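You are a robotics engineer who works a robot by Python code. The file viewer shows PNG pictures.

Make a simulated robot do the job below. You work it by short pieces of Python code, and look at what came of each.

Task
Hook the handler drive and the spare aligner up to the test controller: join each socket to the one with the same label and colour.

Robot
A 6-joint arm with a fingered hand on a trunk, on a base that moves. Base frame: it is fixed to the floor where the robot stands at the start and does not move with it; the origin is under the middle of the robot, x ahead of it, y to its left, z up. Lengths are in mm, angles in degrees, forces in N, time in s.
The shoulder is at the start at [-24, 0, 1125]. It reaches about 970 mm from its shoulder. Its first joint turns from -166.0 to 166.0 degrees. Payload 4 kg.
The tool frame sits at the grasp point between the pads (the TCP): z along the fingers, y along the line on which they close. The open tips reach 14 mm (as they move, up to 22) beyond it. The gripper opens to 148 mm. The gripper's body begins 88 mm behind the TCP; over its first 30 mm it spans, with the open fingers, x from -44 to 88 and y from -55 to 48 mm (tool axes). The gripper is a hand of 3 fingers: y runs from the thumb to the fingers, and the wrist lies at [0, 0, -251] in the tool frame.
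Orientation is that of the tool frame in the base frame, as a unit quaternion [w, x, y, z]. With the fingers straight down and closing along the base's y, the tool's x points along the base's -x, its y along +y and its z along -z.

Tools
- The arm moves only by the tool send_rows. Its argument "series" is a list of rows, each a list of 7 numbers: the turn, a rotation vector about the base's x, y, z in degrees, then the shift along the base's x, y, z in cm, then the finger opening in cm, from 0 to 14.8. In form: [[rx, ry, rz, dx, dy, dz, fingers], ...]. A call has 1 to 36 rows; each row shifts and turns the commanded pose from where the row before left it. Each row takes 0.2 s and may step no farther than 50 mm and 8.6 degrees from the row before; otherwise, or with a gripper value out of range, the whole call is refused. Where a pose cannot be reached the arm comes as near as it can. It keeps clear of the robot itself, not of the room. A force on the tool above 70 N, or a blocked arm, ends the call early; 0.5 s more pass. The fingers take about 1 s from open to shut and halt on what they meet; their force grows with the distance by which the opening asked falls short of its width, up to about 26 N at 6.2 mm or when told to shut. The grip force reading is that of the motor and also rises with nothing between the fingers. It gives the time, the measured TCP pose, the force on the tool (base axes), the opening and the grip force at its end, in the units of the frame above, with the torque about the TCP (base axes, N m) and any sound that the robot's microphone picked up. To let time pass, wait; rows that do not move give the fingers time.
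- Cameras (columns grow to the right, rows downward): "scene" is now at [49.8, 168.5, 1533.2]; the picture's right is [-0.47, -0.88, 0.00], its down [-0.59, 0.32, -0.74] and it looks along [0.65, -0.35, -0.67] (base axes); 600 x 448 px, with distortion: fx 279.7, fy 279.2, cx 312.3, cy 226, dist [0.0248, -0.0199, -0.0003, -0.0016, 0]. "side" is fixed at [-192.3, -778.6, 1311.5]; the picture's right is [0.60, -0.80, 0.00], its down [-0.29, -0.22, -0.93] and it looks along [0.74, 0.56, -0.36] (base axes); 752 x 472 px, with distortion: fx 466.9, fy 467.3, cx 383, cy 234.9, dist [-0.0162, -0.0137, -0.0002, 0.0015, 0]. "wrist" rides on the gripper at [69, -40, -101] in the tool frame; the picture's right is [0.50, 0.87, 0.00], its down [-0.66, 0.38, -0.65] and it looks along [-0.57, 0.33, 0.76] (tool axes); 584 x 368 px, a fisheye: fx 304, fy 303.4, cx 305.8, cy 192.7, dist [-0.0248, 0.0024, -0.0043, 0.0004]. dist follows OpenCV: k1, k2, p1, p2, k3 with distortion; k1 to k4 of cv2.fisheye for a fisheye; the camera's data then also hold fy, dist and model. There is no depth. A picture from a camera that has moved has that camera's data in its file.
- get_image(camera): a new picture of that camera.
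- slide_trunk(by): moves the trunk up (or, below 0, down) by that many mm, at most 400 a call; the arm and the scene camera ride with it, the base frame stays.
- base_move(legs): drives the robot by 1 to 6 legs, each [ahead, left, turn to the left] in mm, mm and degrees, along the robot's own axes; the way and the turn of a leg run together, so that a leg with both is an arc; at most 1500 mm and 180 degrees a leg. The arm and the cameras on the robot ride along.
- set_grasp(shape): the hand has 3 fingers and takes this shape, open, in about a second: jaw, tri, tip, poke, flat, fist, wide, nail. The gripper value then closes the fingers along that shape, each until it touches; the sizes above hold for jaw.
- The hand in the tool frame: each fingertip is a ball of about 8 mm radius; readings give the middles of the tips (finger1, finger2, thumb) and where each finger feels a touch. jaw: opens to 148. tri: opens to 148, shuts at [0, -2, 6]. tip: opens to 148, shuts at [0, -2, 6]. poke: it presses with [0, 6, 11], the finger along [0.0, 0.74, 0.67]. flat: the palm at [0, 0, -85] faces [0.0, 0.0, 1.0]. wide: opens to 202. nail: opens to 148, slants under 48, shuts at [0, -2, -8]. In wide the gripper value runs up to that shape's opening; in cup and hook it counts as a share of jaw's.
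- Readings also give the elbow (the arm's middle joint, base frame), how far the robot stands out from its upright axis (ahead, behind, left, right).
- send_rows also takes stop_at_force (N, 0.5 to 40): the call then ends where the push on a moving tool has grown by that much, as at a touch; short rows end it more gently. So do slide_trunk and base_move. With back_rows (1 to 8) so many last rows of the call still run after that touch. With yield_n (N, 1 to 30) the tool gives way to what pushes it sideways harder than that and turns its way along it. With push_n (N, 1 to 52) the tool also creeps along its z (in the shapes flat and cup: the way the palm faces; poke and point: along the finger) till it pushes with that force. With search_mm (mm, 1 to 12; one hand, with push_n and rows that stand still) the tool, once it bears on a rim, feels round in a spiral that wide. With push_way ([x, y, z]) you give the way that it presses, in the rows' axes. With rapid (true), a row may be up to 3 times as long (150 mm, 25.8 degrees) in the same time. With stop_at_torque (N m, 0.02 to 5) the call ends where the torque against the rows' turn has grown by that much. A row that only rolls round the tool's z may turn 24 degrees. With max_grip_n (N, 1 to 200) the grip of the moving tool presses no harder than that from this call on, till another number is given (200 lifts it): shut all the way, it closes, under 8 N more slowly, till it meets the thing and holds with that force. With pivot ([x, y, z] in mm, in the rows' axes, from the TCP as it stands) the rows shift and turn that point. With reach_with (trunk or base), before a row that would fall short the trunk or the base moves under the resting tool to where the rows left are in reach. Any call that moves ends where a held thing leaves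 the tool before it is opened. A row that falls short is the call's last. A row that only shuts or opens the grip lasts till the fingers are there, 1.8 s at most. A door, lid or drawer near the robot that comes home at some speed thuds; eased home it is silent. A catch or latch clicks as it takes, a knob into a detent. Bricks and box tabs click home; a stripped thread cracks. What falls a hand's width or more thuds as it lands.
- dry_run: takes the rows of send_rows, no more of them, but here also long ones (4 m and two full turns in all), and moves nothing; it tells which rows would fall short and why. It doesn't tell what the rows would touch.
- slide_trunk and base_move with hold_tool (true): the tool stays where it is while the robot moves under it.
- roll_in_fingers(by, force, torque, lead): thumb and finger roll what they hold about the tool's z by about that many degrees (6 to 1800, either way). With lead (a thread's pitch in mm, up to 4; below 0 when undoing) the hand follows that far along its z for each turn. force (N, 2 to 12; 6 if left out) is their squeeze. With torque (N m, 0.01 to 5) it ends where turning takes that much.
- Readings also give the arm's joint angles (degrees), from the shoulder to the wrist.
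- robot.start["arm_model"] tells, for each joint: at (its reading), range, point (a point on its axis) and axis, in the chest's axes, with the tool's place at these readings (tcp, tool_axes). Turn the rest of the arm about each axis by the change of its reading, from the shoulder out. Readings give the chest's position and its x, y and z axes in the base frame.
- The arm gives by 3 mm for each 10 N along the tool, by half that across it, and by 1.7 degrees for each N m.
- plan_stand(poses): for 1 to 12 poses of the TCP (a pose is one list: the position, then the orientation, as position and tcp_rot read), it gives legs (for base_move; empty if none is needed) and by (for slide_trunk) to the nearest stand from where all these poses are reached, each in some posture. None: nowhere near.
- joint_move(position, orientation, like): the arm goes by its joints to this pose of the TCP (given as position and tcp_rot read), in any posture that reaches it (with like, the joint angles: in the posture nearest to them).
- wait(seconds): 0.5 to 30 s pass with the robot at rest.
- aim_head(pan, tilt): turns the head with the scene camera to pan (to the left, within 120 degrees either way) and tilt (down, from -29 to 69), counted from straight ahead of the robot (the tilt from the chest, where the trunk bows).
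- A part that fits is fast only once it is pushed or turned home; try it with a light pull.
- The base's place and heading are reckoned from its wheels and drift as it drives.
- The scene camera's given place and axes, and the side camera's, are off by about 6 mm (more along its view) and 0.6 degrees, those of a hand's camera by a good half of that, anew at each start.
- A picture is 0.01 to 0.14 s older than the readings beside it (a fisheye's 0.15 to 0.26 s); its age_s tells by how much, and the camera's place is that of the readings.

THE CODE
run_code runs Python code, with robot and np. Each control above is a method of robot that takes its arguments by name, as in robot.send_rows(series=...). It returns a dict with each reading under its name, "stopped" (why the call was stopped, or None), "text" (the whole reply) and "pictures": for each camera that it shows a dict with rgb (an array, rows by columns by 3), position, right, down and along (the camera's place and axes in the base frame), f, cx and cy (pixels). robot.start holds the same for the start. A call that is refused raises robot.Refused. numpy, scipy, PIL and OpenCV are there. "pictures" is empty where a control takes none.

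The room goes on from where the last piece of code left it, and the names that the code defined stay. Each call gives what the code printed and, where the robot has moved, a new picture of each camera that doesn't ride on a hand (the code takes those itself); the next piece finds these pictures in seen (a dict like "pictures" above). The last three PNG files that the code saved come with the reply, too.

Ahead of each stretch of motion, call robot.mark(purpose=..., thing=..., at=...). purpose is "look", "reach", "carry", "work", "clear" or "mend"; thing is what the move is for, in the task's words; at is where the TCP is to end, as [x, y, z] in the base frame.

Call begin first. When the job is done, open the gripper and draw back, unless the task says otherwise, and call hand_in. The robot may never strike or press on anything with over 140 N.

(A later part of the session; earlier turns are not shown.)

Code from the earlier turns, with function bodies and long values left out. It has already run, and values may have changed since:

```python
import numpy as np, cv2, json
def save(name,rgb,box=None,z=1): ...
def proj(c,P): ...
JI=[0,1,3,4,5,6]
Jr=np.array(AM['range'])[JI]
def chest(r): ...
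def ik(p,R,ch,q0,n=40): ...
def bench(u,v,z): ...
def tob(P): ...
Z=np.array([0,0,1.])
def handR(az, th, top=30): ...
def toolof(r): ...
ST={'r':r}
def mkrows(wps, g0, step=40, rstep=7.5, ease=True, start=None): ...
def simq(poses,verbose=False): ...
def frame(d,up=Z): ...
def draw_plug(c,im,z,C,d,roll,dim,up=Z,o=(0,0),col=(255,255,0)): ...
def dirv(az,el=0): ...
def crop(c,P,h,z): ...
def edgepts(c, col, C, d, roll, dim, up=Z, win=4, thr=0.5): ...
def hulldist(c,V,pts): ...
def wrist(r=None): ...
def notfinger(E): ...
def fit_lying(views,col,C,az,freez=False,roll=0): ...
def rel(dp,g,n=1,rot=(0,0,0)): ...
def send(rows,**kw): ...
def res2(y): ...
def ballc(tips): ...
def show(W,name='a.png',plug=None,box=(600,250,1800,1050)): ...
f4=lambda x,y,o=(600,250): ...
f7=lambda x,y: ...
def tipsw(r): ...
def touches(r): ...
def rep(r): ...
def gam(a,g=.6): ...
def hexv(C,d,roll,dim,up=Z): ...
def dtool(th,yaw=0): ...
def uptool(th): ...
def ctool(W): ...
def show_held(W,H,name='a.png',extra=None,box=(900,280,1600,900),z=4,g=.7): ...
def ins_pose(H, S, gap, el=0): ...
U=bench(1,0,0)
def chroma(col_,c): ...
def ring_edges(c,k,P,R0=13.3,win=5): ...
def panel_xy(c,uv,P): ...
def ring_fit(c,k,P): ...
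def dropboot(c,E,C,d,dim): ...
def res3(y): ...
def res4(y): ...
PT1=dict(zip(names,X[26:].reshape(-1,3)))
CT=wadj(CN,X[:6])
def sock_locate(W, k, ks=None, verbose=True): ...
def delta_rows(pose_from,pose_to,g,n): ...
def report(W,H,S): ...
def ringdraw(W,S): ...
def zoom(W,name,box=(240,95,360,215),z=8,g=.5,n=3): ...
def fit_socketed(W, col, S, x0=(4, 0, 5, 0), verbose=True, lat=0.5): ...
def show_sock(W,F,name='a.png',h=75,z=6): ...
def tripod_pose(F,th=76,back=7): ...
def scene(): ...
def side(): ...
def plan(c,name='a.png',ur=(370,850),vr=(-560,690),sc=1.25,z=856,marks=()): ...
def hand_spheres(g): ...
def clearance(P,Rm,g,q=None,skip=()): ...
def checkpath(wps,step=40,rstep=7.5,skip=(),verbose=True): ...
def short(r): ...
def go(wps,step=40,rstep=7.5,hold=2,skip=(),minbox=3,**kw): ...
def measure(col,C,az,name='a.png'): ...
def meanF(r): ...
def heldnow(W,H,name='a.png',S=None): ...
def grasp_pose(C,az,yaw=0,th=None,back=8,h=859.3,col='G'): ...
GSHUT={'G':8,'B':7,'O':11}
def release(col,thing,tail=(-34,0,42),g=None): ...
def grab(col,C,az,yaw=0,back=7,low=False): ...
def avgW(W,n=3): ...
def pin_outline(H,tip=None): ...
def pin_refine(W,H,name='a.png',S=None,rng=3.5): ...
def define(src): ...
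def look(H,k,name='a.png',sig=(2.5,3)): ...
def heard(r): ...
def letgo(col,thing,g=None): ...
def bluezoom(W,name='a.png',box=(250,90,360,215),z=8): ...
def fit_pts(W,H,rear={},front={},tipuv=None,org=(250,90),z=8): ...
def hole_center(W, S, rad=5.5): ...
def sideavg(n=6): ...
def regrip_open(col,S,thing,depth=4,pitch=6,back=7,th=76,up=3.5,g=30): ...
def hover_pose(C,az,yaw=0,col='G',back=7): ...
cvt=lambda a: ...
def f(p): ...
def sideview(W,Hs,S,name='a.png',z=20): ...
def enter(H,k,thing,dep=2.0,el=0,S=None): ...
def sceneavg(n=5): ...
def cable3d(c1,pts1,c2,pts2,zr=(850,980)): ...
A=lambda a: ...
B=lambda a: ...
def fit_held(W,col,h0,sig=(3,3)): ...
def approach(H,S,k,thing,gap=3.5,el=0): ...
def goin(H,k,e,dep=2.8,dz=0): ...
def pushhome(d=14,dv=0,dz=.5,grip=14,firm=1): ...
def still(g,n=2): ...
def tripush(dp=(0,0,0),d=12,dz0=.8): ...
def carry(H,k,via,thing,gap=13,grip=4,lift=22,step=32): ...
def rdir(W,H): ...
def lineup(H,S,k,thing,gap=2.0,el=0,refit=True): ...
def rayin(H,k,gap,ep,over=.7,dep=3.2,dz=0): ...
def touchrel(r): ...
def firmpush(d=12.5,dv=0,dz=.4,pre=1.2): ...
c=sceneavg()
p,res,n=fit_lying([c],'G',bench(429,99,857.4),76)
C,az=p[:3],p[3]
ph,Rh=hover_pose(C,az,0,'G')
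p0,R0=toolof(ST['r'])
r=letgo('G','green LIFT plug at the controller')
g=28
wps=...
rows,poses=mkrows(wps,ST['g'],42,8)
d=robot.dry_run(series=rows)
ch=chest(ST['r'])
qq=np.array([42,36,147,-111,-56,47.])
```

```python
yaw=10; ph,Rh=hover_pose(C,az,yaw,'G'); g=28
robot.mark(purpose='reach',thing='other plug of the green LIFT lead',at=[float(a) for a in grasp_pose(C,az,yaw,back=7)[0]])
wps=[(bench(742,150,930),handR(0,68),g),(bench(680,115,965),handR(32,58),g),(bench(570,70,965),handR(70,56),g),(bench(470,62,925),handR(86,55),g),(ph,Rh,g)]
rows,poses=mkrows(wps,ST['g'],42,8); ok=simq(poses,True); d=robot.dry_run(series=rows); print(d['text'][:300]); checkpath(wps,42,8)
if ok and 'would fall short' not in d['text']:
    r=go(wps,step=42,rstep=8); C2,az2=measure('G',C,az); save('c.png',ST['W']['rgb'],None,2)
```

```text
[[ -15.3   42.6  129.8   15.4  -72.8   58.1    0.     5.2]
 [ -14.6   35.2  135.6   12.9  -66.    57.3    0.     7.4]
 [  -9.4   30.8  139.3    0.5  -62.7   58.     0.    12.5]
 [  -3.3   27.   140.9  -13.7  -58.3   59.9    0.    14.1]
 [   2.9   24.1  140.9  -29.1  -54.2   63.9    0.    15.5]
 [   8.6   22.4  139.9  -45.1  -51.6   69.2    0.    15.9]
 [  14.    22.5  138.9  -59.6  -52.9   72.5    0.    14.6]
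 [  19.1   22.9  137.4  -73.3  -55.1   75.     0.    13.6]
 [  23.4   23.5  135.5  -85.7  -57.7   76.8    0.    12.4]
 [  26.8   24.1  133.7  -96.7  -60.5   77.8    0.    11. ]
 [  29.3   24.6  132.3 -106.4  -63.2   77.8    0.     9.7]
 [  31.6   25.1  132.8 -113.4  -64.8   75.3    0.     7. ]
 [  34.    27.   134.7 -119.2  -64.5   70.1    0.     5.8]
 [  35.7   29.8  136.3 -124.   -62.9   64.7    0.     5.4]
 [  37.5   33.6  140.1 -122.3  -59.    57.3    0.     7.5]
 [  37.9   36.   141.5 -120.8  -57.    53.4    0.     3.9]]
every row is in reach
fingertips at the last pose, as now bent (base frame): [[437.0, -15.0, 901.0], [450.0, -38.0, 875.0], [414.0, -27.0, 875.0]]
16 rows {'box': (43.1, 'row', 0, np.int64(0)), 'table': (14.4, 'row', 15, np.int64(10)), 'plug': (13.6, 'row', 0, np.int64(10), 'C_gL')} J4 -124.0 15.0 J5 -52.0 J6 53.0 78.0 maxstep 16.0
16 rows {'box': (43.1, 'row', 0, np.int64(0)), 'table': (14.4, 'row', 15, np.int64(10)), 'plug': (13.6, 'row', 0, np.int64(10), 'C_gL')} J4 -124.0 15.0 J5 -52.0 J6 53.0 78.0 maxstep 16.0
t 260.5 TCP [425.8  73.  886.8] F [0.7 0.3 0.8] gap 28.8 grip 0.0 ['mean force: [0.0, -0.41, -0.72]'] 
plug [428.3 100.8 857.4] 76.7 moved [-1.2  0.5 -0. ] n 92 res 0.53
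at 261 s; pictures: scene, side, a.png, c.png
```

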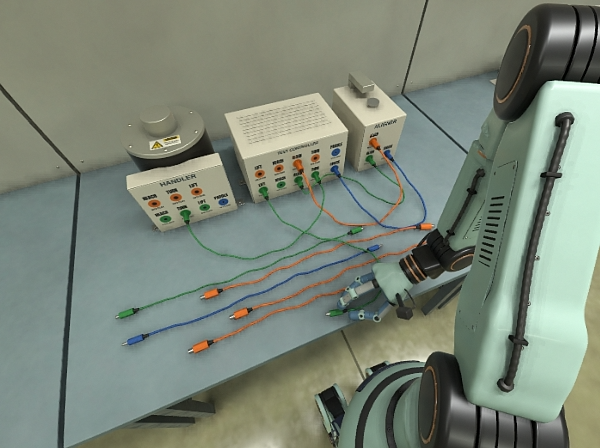

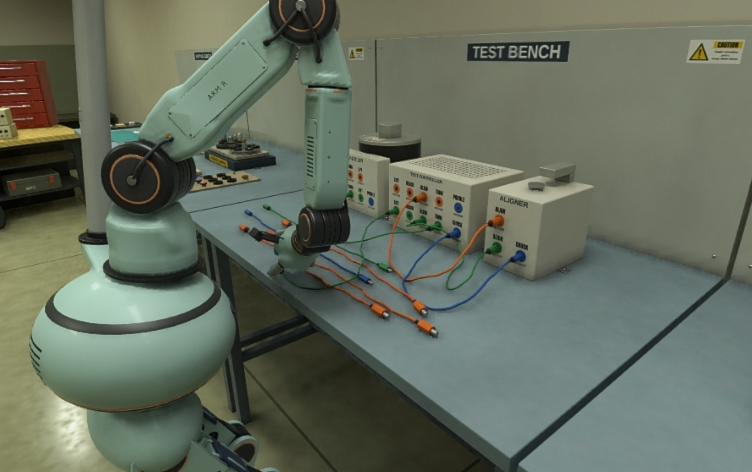

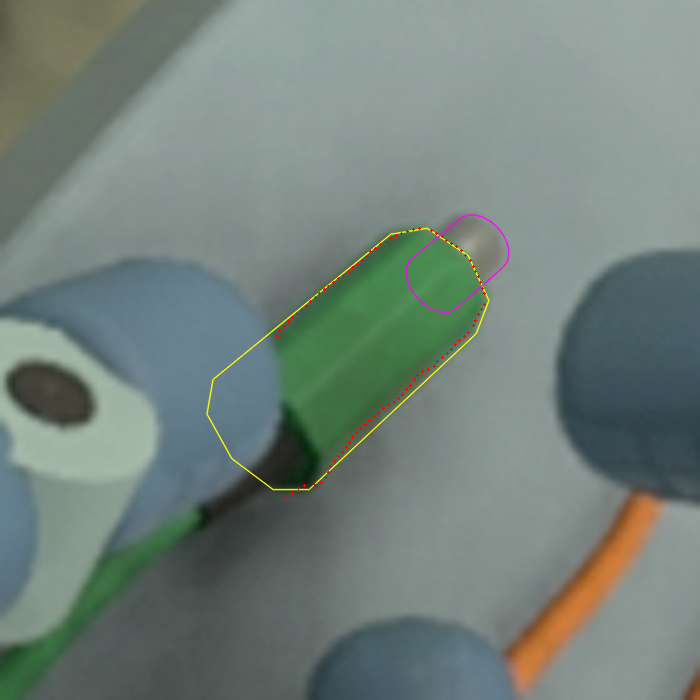

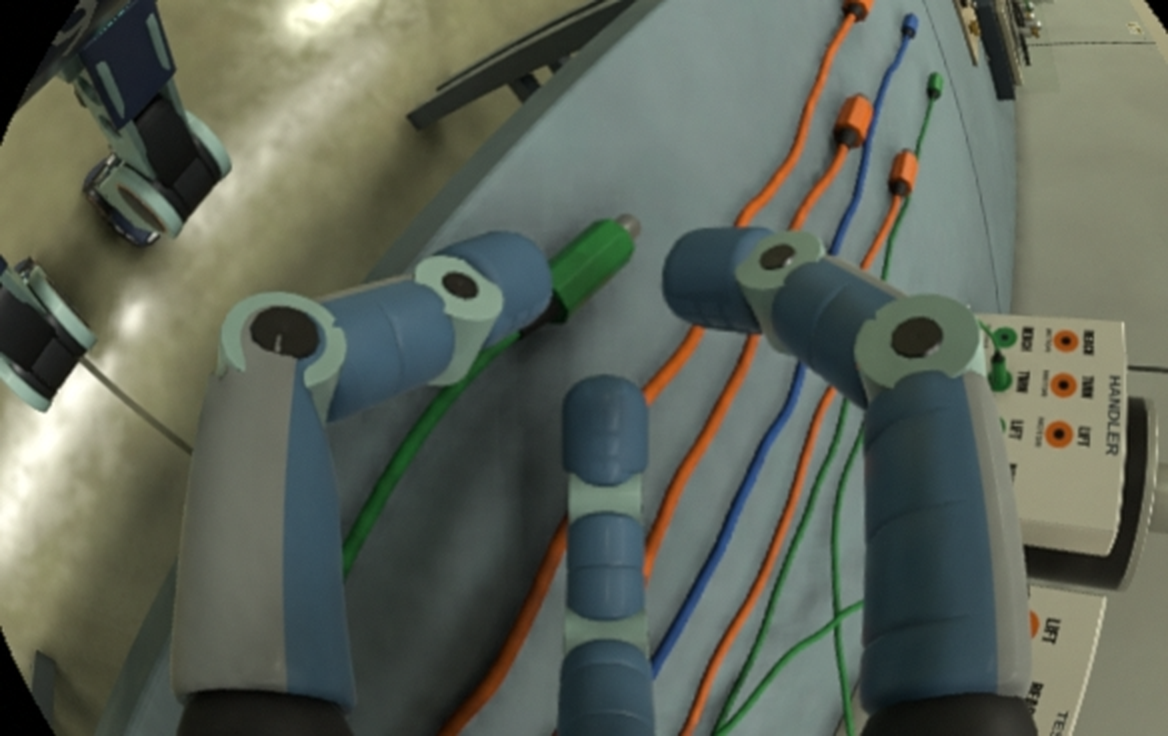

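```python
H=grab('G',C2,az2,8,back=7,pre=5)
c=sceneavg(); plan(c,'b.png')
```

```text
t 262.2 TCP [425.7  93.5 870.5] F [-2.3 -0.   6. ] gap 27.4 grip 0.1 ['mean force: [-1.87, 0.06, 5.36]'] 
  tips [[426.4, 111.1, 884.4], [444.1, 90.7, 858.2], [407.6, 93.9, 858.3]] touch rel [None, [3.2, -0.8, -8.9], [1.5, 3.9, -9.2]]
t 263.3 TCP [427.3  95.7 868.1] F [ 0.2 -0.1 -0.7] gap 12.5 grip 3.1 ['mean force: [-0.44, 0.01, 0.24]'] 
  tips [[428.4, 103.1, 873.9], [441.5, 95.4, 858.9], [417.2, 98.7, 859.3]] touch rel [None, [-6.2, -0.1, -0.4], [4.5, -2.5, 0.6]]
held [ 7.4 -0.  -2.4 55.8 -3.8  8.7] n 48 res [0.4 0.4 0.4]
at 263 s; pictures: scene, side, a.png, c.png, b.png
```

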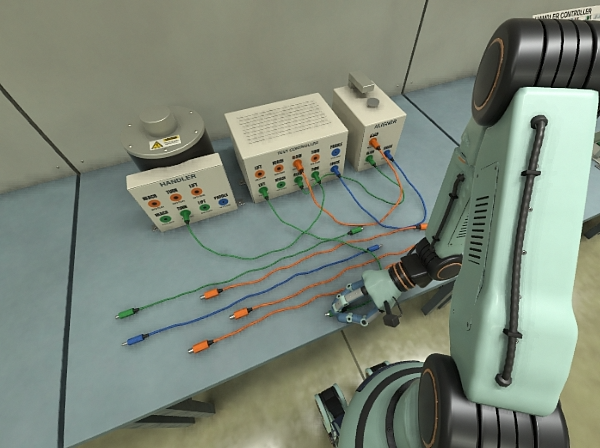

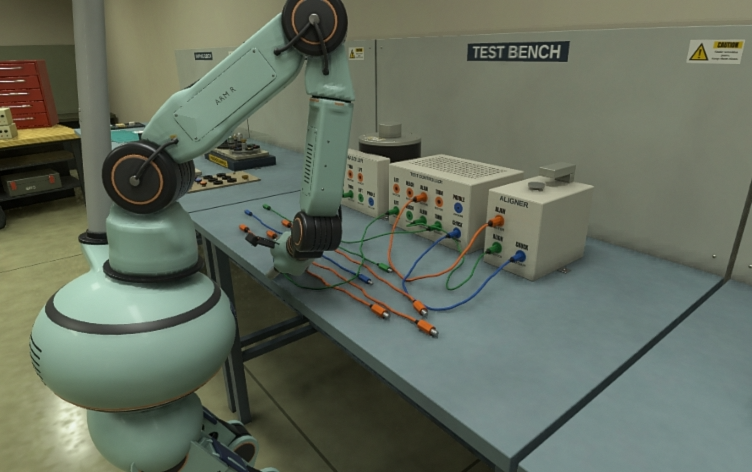

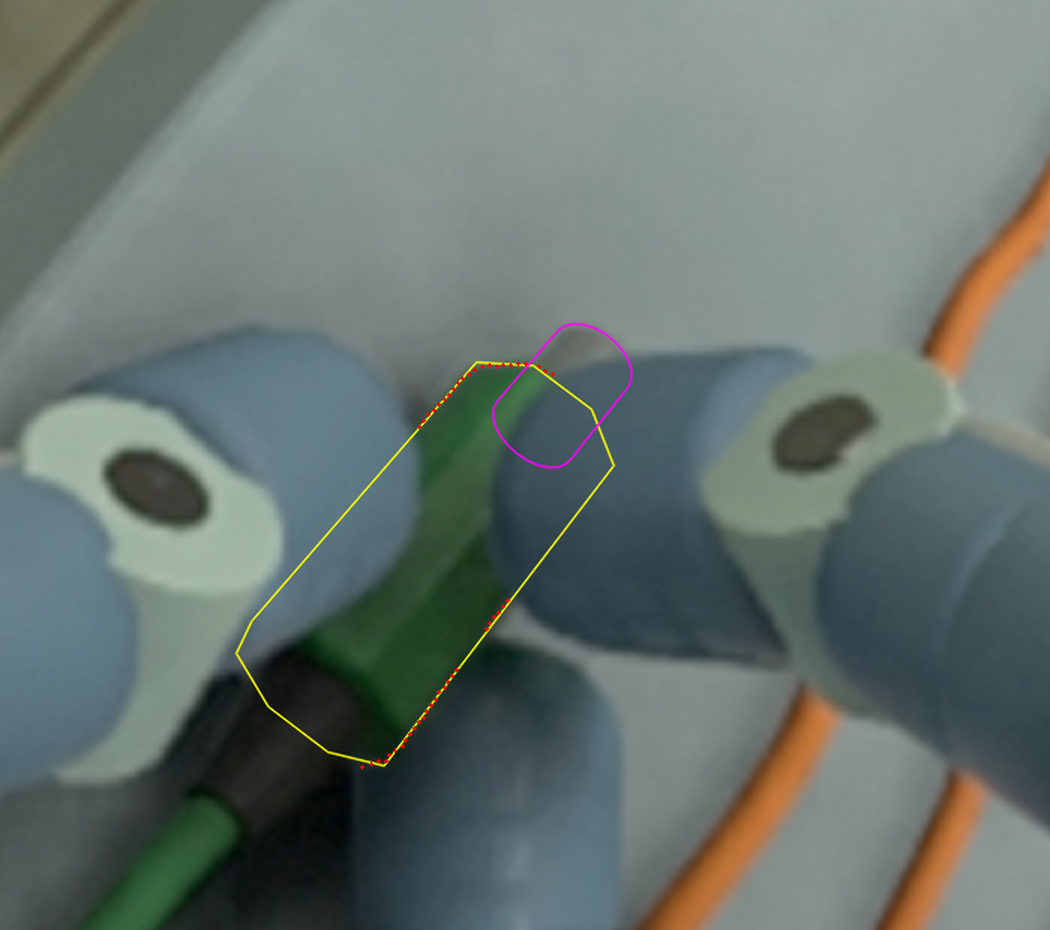

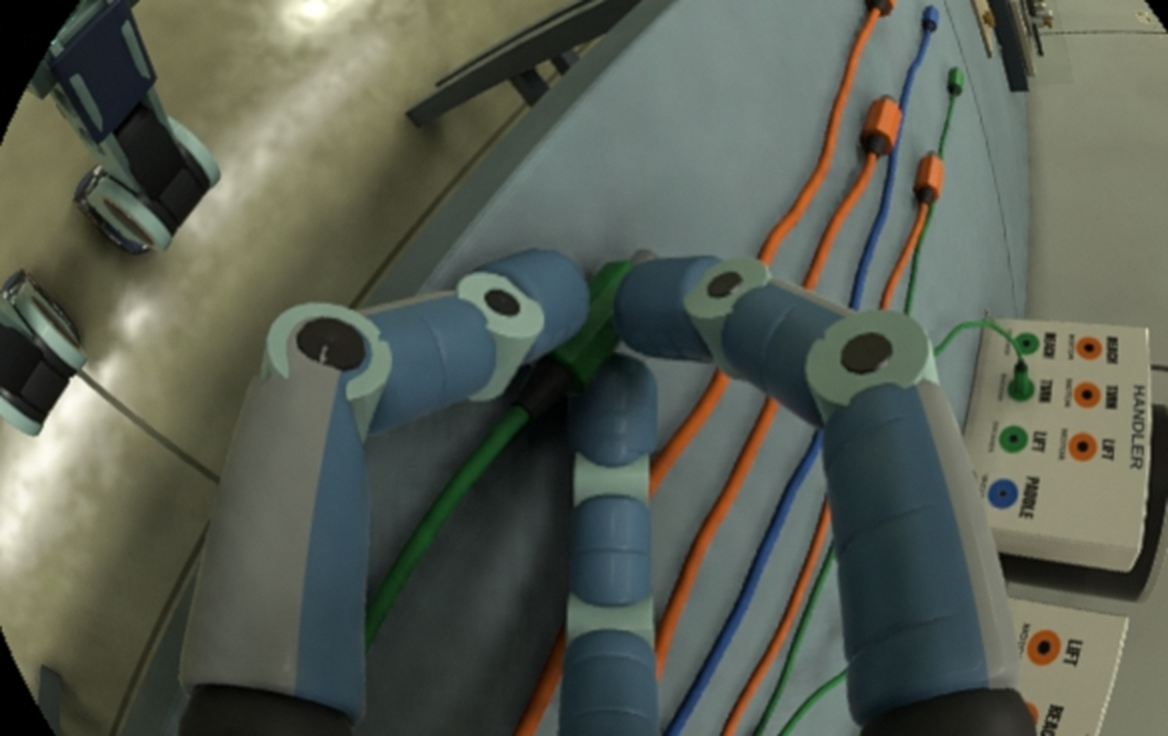

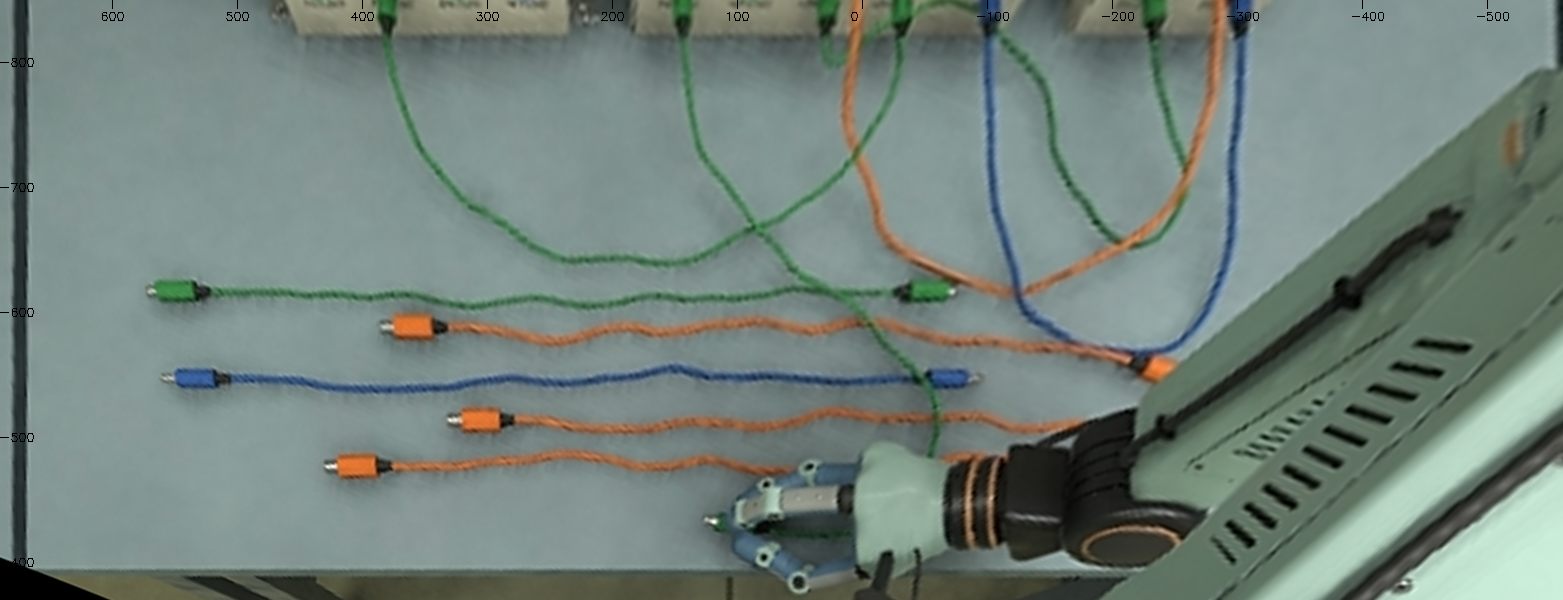

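```python
def trycarry(H,k,via,gap=13,lift=22,step=32):
    g=GSHUT[H['col']]; pp,Rp=ins_pose(H,PT1[k]+bench(-.5,1.5,2.5),gap); p0,R0=toolof(ST['r'])
    wps=[(p0+Z*lift,R0,g)]+[(P,Rm,g) for P,Rm in via]+[(pp-U*18+Z*4,Rp,g),(pp,Rp,g)]
    w=checkpath(wps,step,7); rows,poses=mkrows(wps,ST['g'],step,7); ok=simq(poses); d=robot.dry_run(series=rows); print(ok,d['text'][:120])
    return ok and 'would fall short' not in d['text'] and len(rows)<=34
via=[(bench(490,130,945),handR(82,55)),(bench(610,225,985),handR(55,55)),(bench(725,305,950),handR(16,55))]
if trycarry(H,'H_gL',via,lift=18):
    H,S=carry(H,'H_gL',via,'green LIFT plug to the handler',gap=13,grip=4,lift=18,step=32)
```

```text
18 rows {'box': (26.2, 'row', 17, np.int64(0)), 'table': (17.0, 'row', 0, np.int64(20)), 'plug': (21.0, 'row', 17, np.int64(23), 'H_gT')} J4 -115.0 43.0 J5 -38.0 J6 38.0 76.0 maxstep 15.0
True every row is in reach
fingertips at the last pose, as now bent (base frame): [[842.0, 122.0, 918.0], [833.0, 109.0, 903.
18 rows {'box': (26.2, 'row', 17, np.int64(0)), 'table': (17.0, 'row', 0, np.int64(20)), 'plug': (21.0, 'row', 17, np.int64(23), 'H_gT')} J4 -115.0 43.0 J5 -38.0 J6 38.0 76.0 maxstep 15.0
t 267.6 TCP [780.3 319.9 911.4] F [-0.3  0.  -0.7] gap 10.7 grip 2.5 ['mean force: [0.15, -0.06, -0.42]'] 
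  tips [[787.1, 320.3, 915.3], [782.0, 305.7, 901.5], [782.0, 330.5, 902.6]] touch rel [None, [-0.3, 4.6, 0.2], [-1.1, -4.7, 0.1]]
rings [('H_oL', 60), ('H_gT', 30), ('H_gL', 44)] shift [0.6 0.8 1.6] socket [827.4 319.8 899.7]
held [ 7.9  0.  -1.9 53.4 -5.3  6.2] n 42 res [0.3 0.4 0.4]
tip-socket [-12.9  -2.4   2.2] axis [57.2 -1.5  2.9]
pin shift px 0.25 0.25 score 2.37
tip-socket [-13.   -2.5   2.3] axis [57.2 -1.5  2.9]
at 268 s; pictures: scene, side, a.png, c.png, b.png
```

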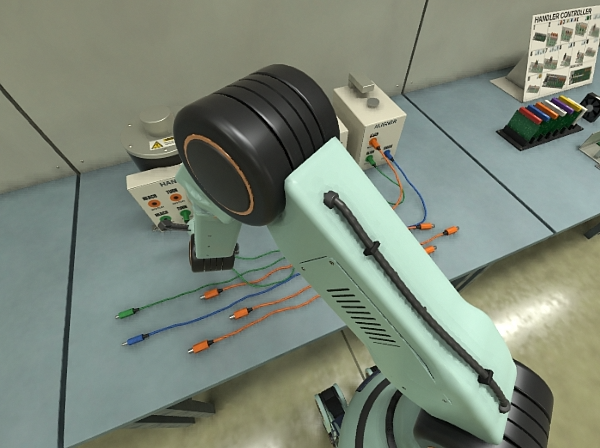

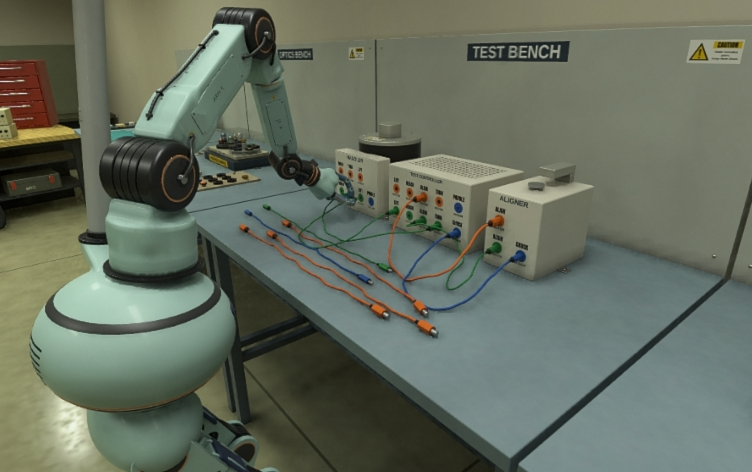

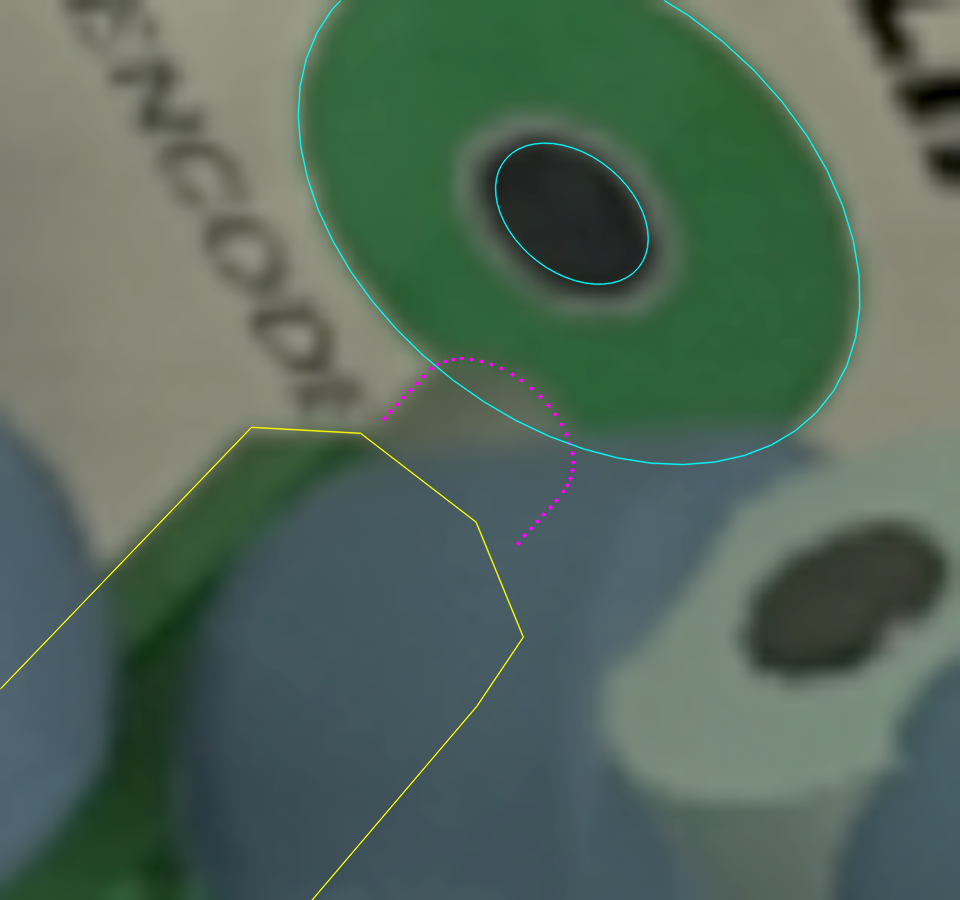

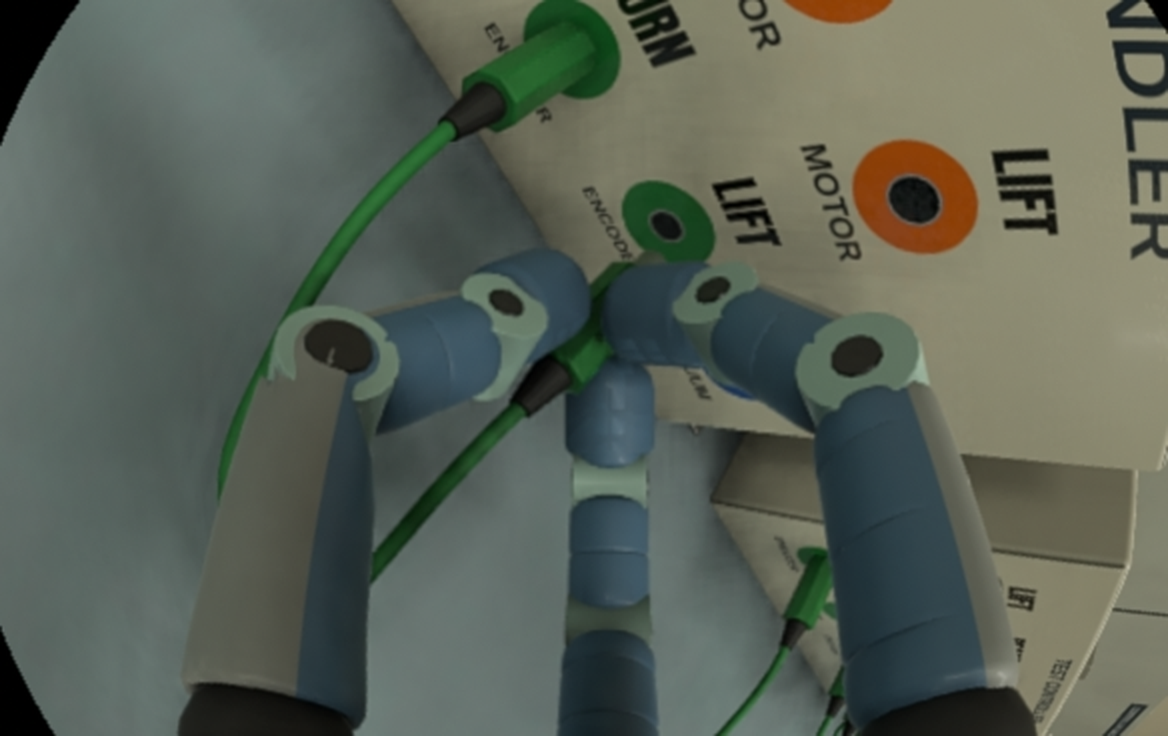

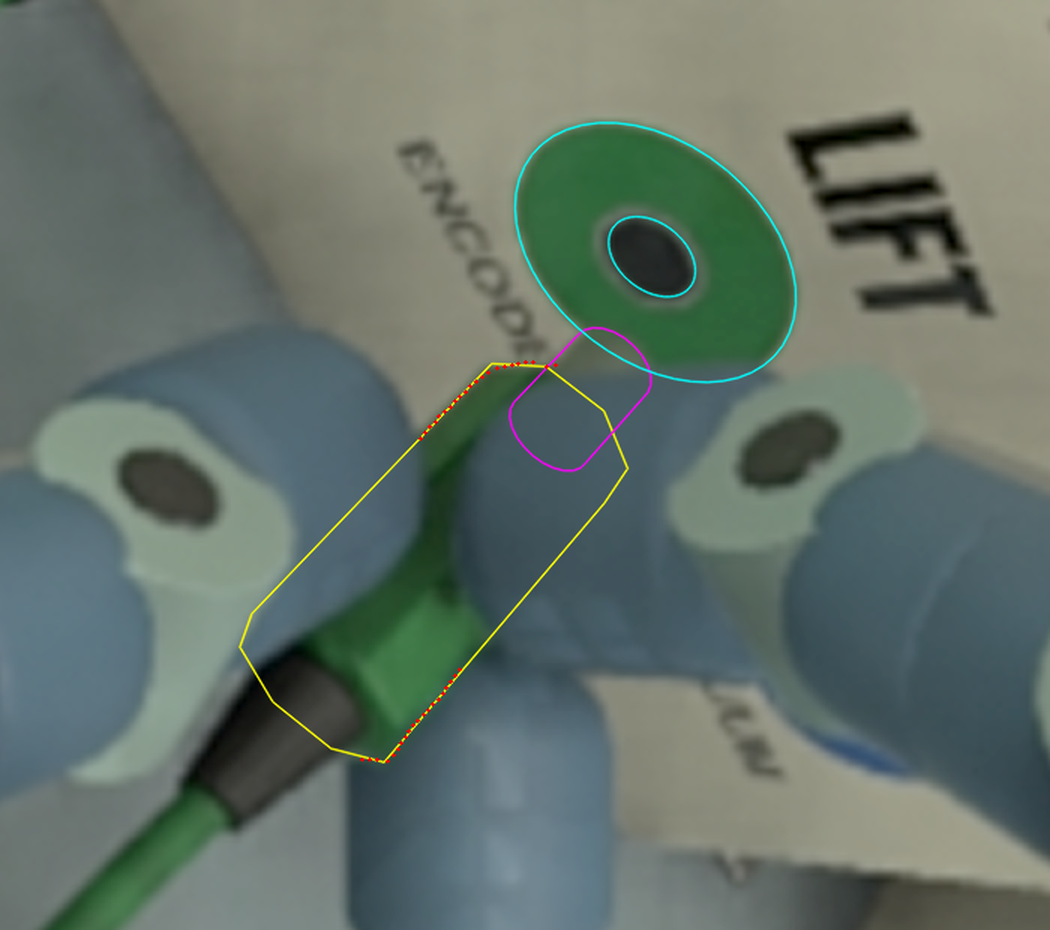

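```python
H,S,e=approach(H,S,'H_gL','green LIFT plug into the handler',gap=3.5)
```

```text
t 268.5 TCP [788.  323.2 912.3] F [ 0.2  0.  -0.1] gap 9.7 grip 3.5 ['mean force: [-0.74, -0.09, -0.31]'] 
  tips [[795.0, 323.7, 915.8], [790.2, 308.4, 902.7], [788.9, 333.6, 903.3]] touch rel [None, [-0.2, 4.7, -0.0], [-0.2, -5.3, -0.3]]
rings [('H_oT', 25), ('H_oL', 60), ('H_gT', 38), ('H_gL', 23)] shift [0.  1.1 1.2] socket [826.8 320.  899.3]
held [ 7.9 -0.  -2.4 55.  -4.7  9.4] n 38 res [0.3 0.3 0.3]
tip-socket [-4.4  2.3  0.3] axis [57.3  0.6 -1.7]
pin shift px 1.25 -0.5 score 1.04
tip-socket [-3.9  2.3  0.7] axis [57.3  0.6 -1.7]
err [-2.5  0.8 -1.1]
at 269 s; pictures: scene, side, a.png
```

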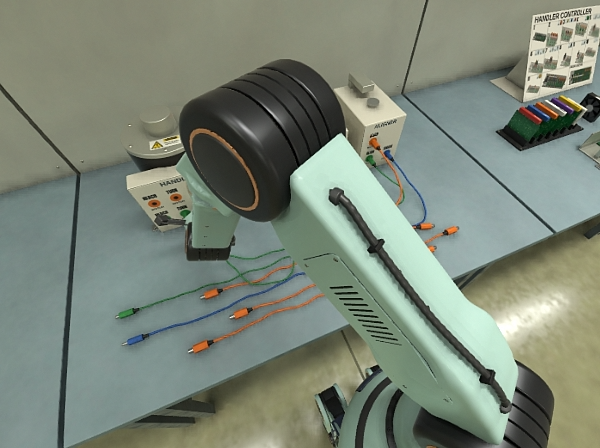

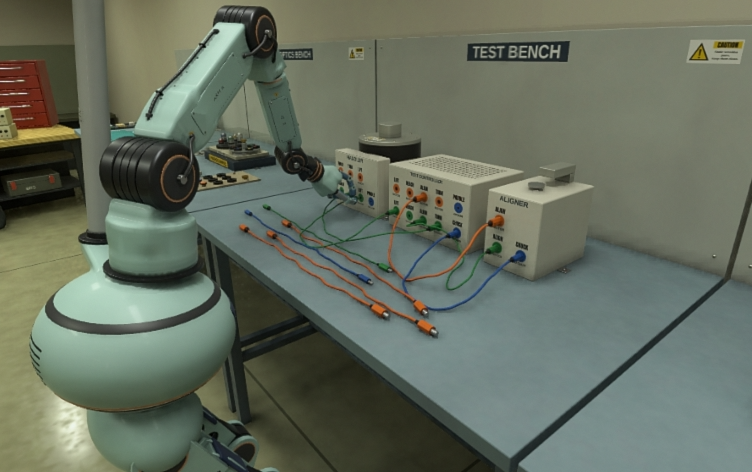

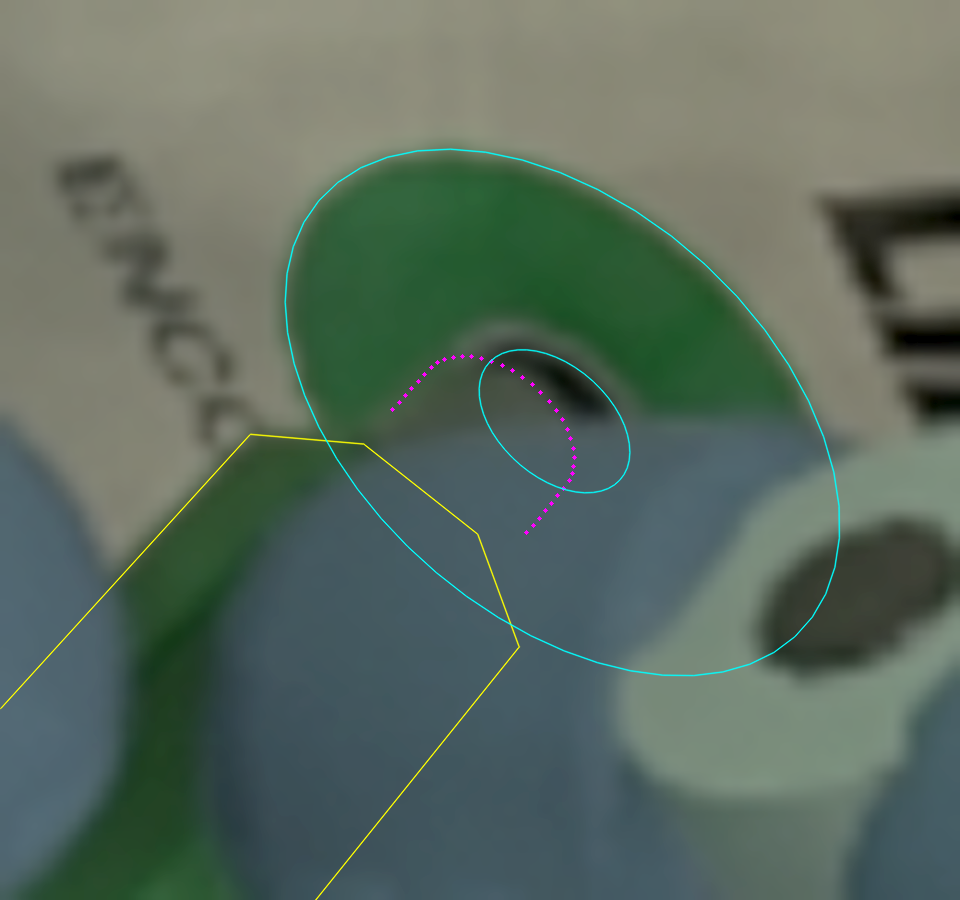

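```python
H,S=goin(H,'H_gL',np.array([-2.7,0.9,-0.5]),dep=3.0)
```

```text
t 270.1 TCP [793.2 321.6 912.1] F [-3.2 -0.7 -0.2] gap 10.4 grip 4.1 ['mean force: [-3.38, 0.18, -0.23]'] 
  tips [[800.2, 322.3, 916.1], [795.3, 307.7, 902.1], [794.1, 332.0, 903.1]] touch rel [None, [-0.0, 5.8, -0.2], [-0.4, -4.8, 0.4]]
F [-3.3 -0.6 -0.2]
rings [('H_oT', 25), ('H_oL', 59), ('H_gT', 41), ('H_gL', 23)] shift [-0.1  0.5  0.7] socket [826.7 319.5 898.8]
held [ 7.3 -0.1 -2.5 55.7 -5.6  9.7] n 34 res [0.3 0.3 0.3]
tip-socket [-0.8  0.8  0.2] axis [57.2 -0.3 -2.5]
pin shift px -1.75 -1.75 score 0.65
tip-socket [-0.8  1.8 -0.4] axis [57.2 -0.3 -2.5]
at 270 s; pictures: scene, side, a.png, b.png
```

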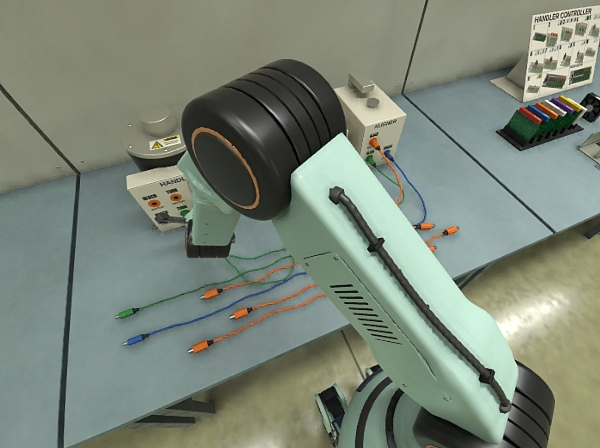

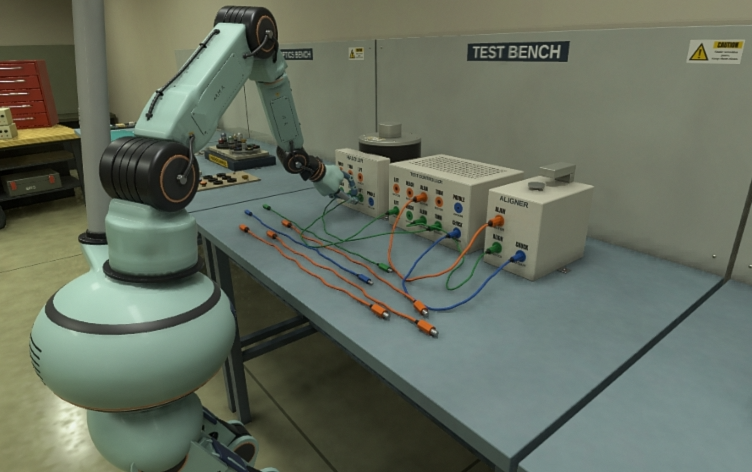

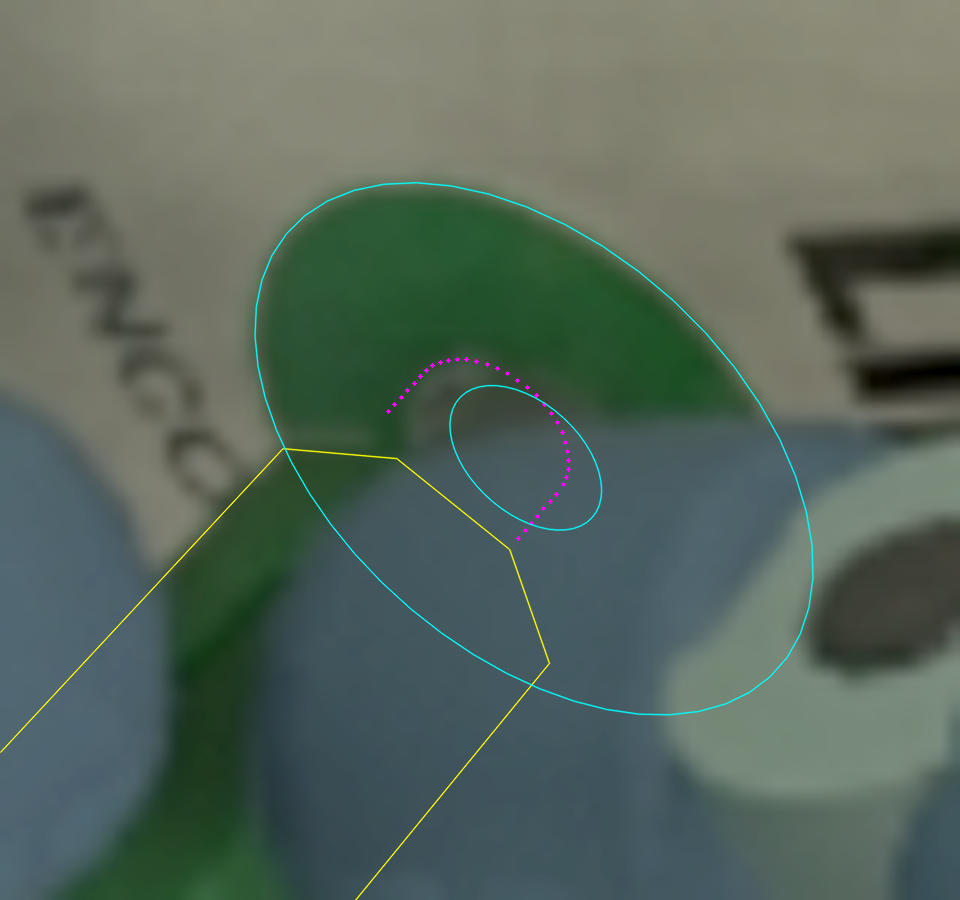

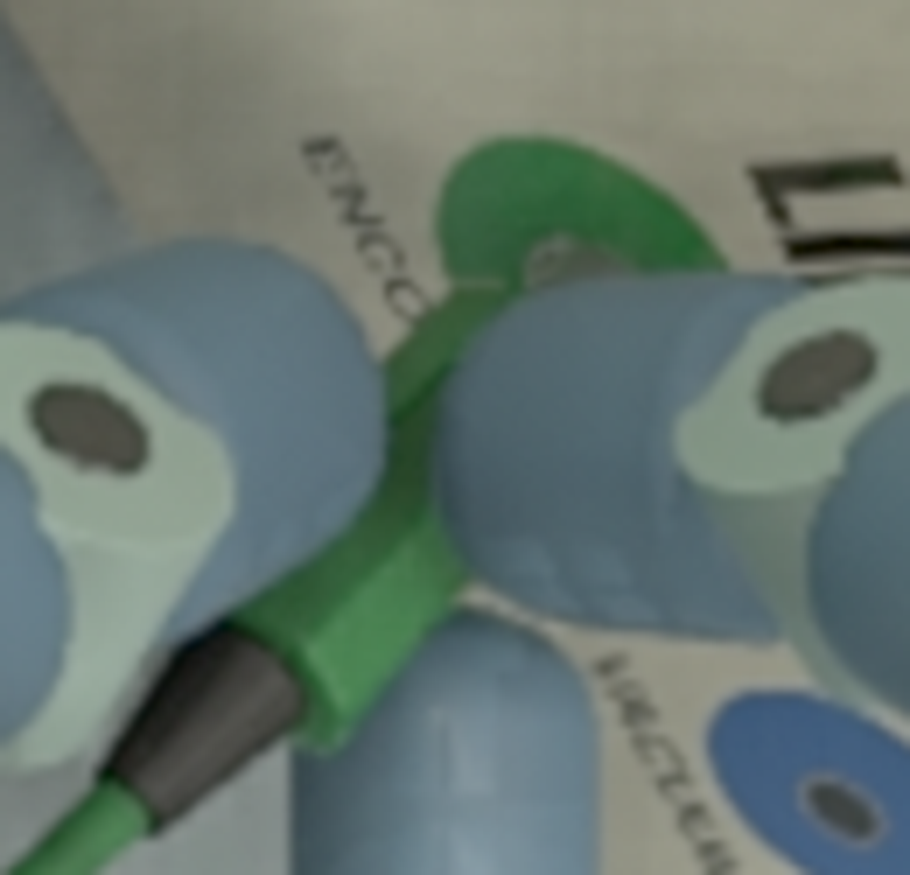

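```python
W=avgW(wrist()); 
im=W['rgb'][110:150,295:345].astype(float); im=(im-im.min())/(np.percentile(im,97)-im.min()); im=(np.clip(im,0,1)**.8*255).astype(np.uint8)
save('a.png',cv2.resize(im,None,fx=20,fy=20,interpolation=cv2.INTER_CUBIC))
print(proj(CT,H['tip0']),proj(W,S))
```

```text
[[323.1 131.4]] [[324.3 131.7]]
at 270 s; pictures: a.png
```

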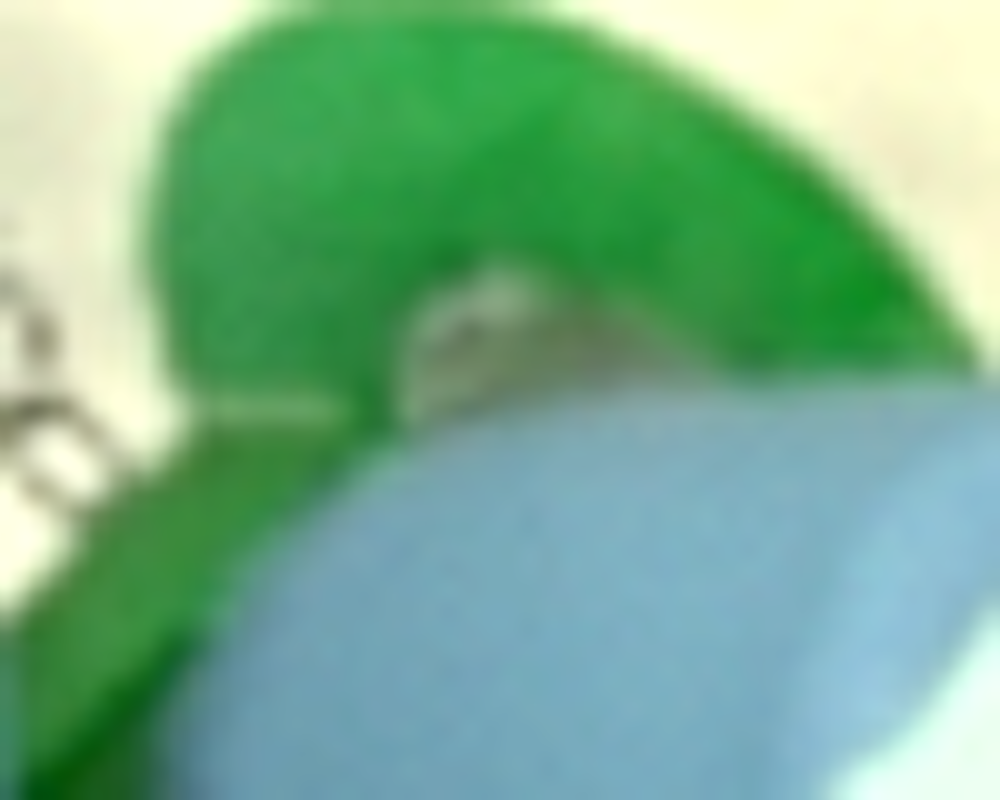

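```python
def zoomh(name='a.png',box=(295,110,345,150)):
    W=avgW(wrist()); ST['W']=W; im=W['rgb'][box[1]:box[3],box[0]:box[2]].astype(float); im=(im-im.min())/(np.percentile(im,97)-im.min()); im=(np.clip(im,0,1)**.8*255).astype(np.uint8)
    save(name,cv2.resize(im,None,fx=18,fy=18,interpolation=cv2.INTER_CUBIC))
r=send(rel(bench(0,-.4,-.8),7,1)+rel(bench(2,0,0),7,2)+still(7,2),max_grip_n=5); rep(r); print('F',tob(meanF(r)))
H,S=look(H,'H_gL','b.png'); zoomh()
```

```text
t 271.2 TCP [793.9 322.3 912. ] F [-6.7 -0.8  0.2] gap 11.0 grip 5.0 ['mean force: [-6.36, 1.36, 0.28]'] 
  tips [[799.1, 322.5, 916.0], [796.0, 308.3, 902.0], [794.7, 332.7, 903.0]] touch rel [[4.3, 0.5, -7.9], [0.0, 5.3, 1.1], [-0.9, -5.3, 0.1]]
F [-6.5 -0.2  0.3]
rings [('H_oT', 25), ('H_oL', 60), ('H_gT', 40), ('H_gL', 23)] shift [0.3 1.2 1.4] socket [827.  320.2 899.6]
held [ 6.7 -0.1 -2.1 56.3 -5.7  9.3] n 31 res [0.2 0.2 0.2]
tip-socket [-0.6  0.5 -0.5] axis [57.2 -0.2 -3.2]
pin shift px -0.25 -2.75 score 0.75
tip-socket [ 0.1  1.7 -0.5] axis [57.2 -0.2 -3.2]
at 271 s; pictures: scene, side, b.png, a.png
```

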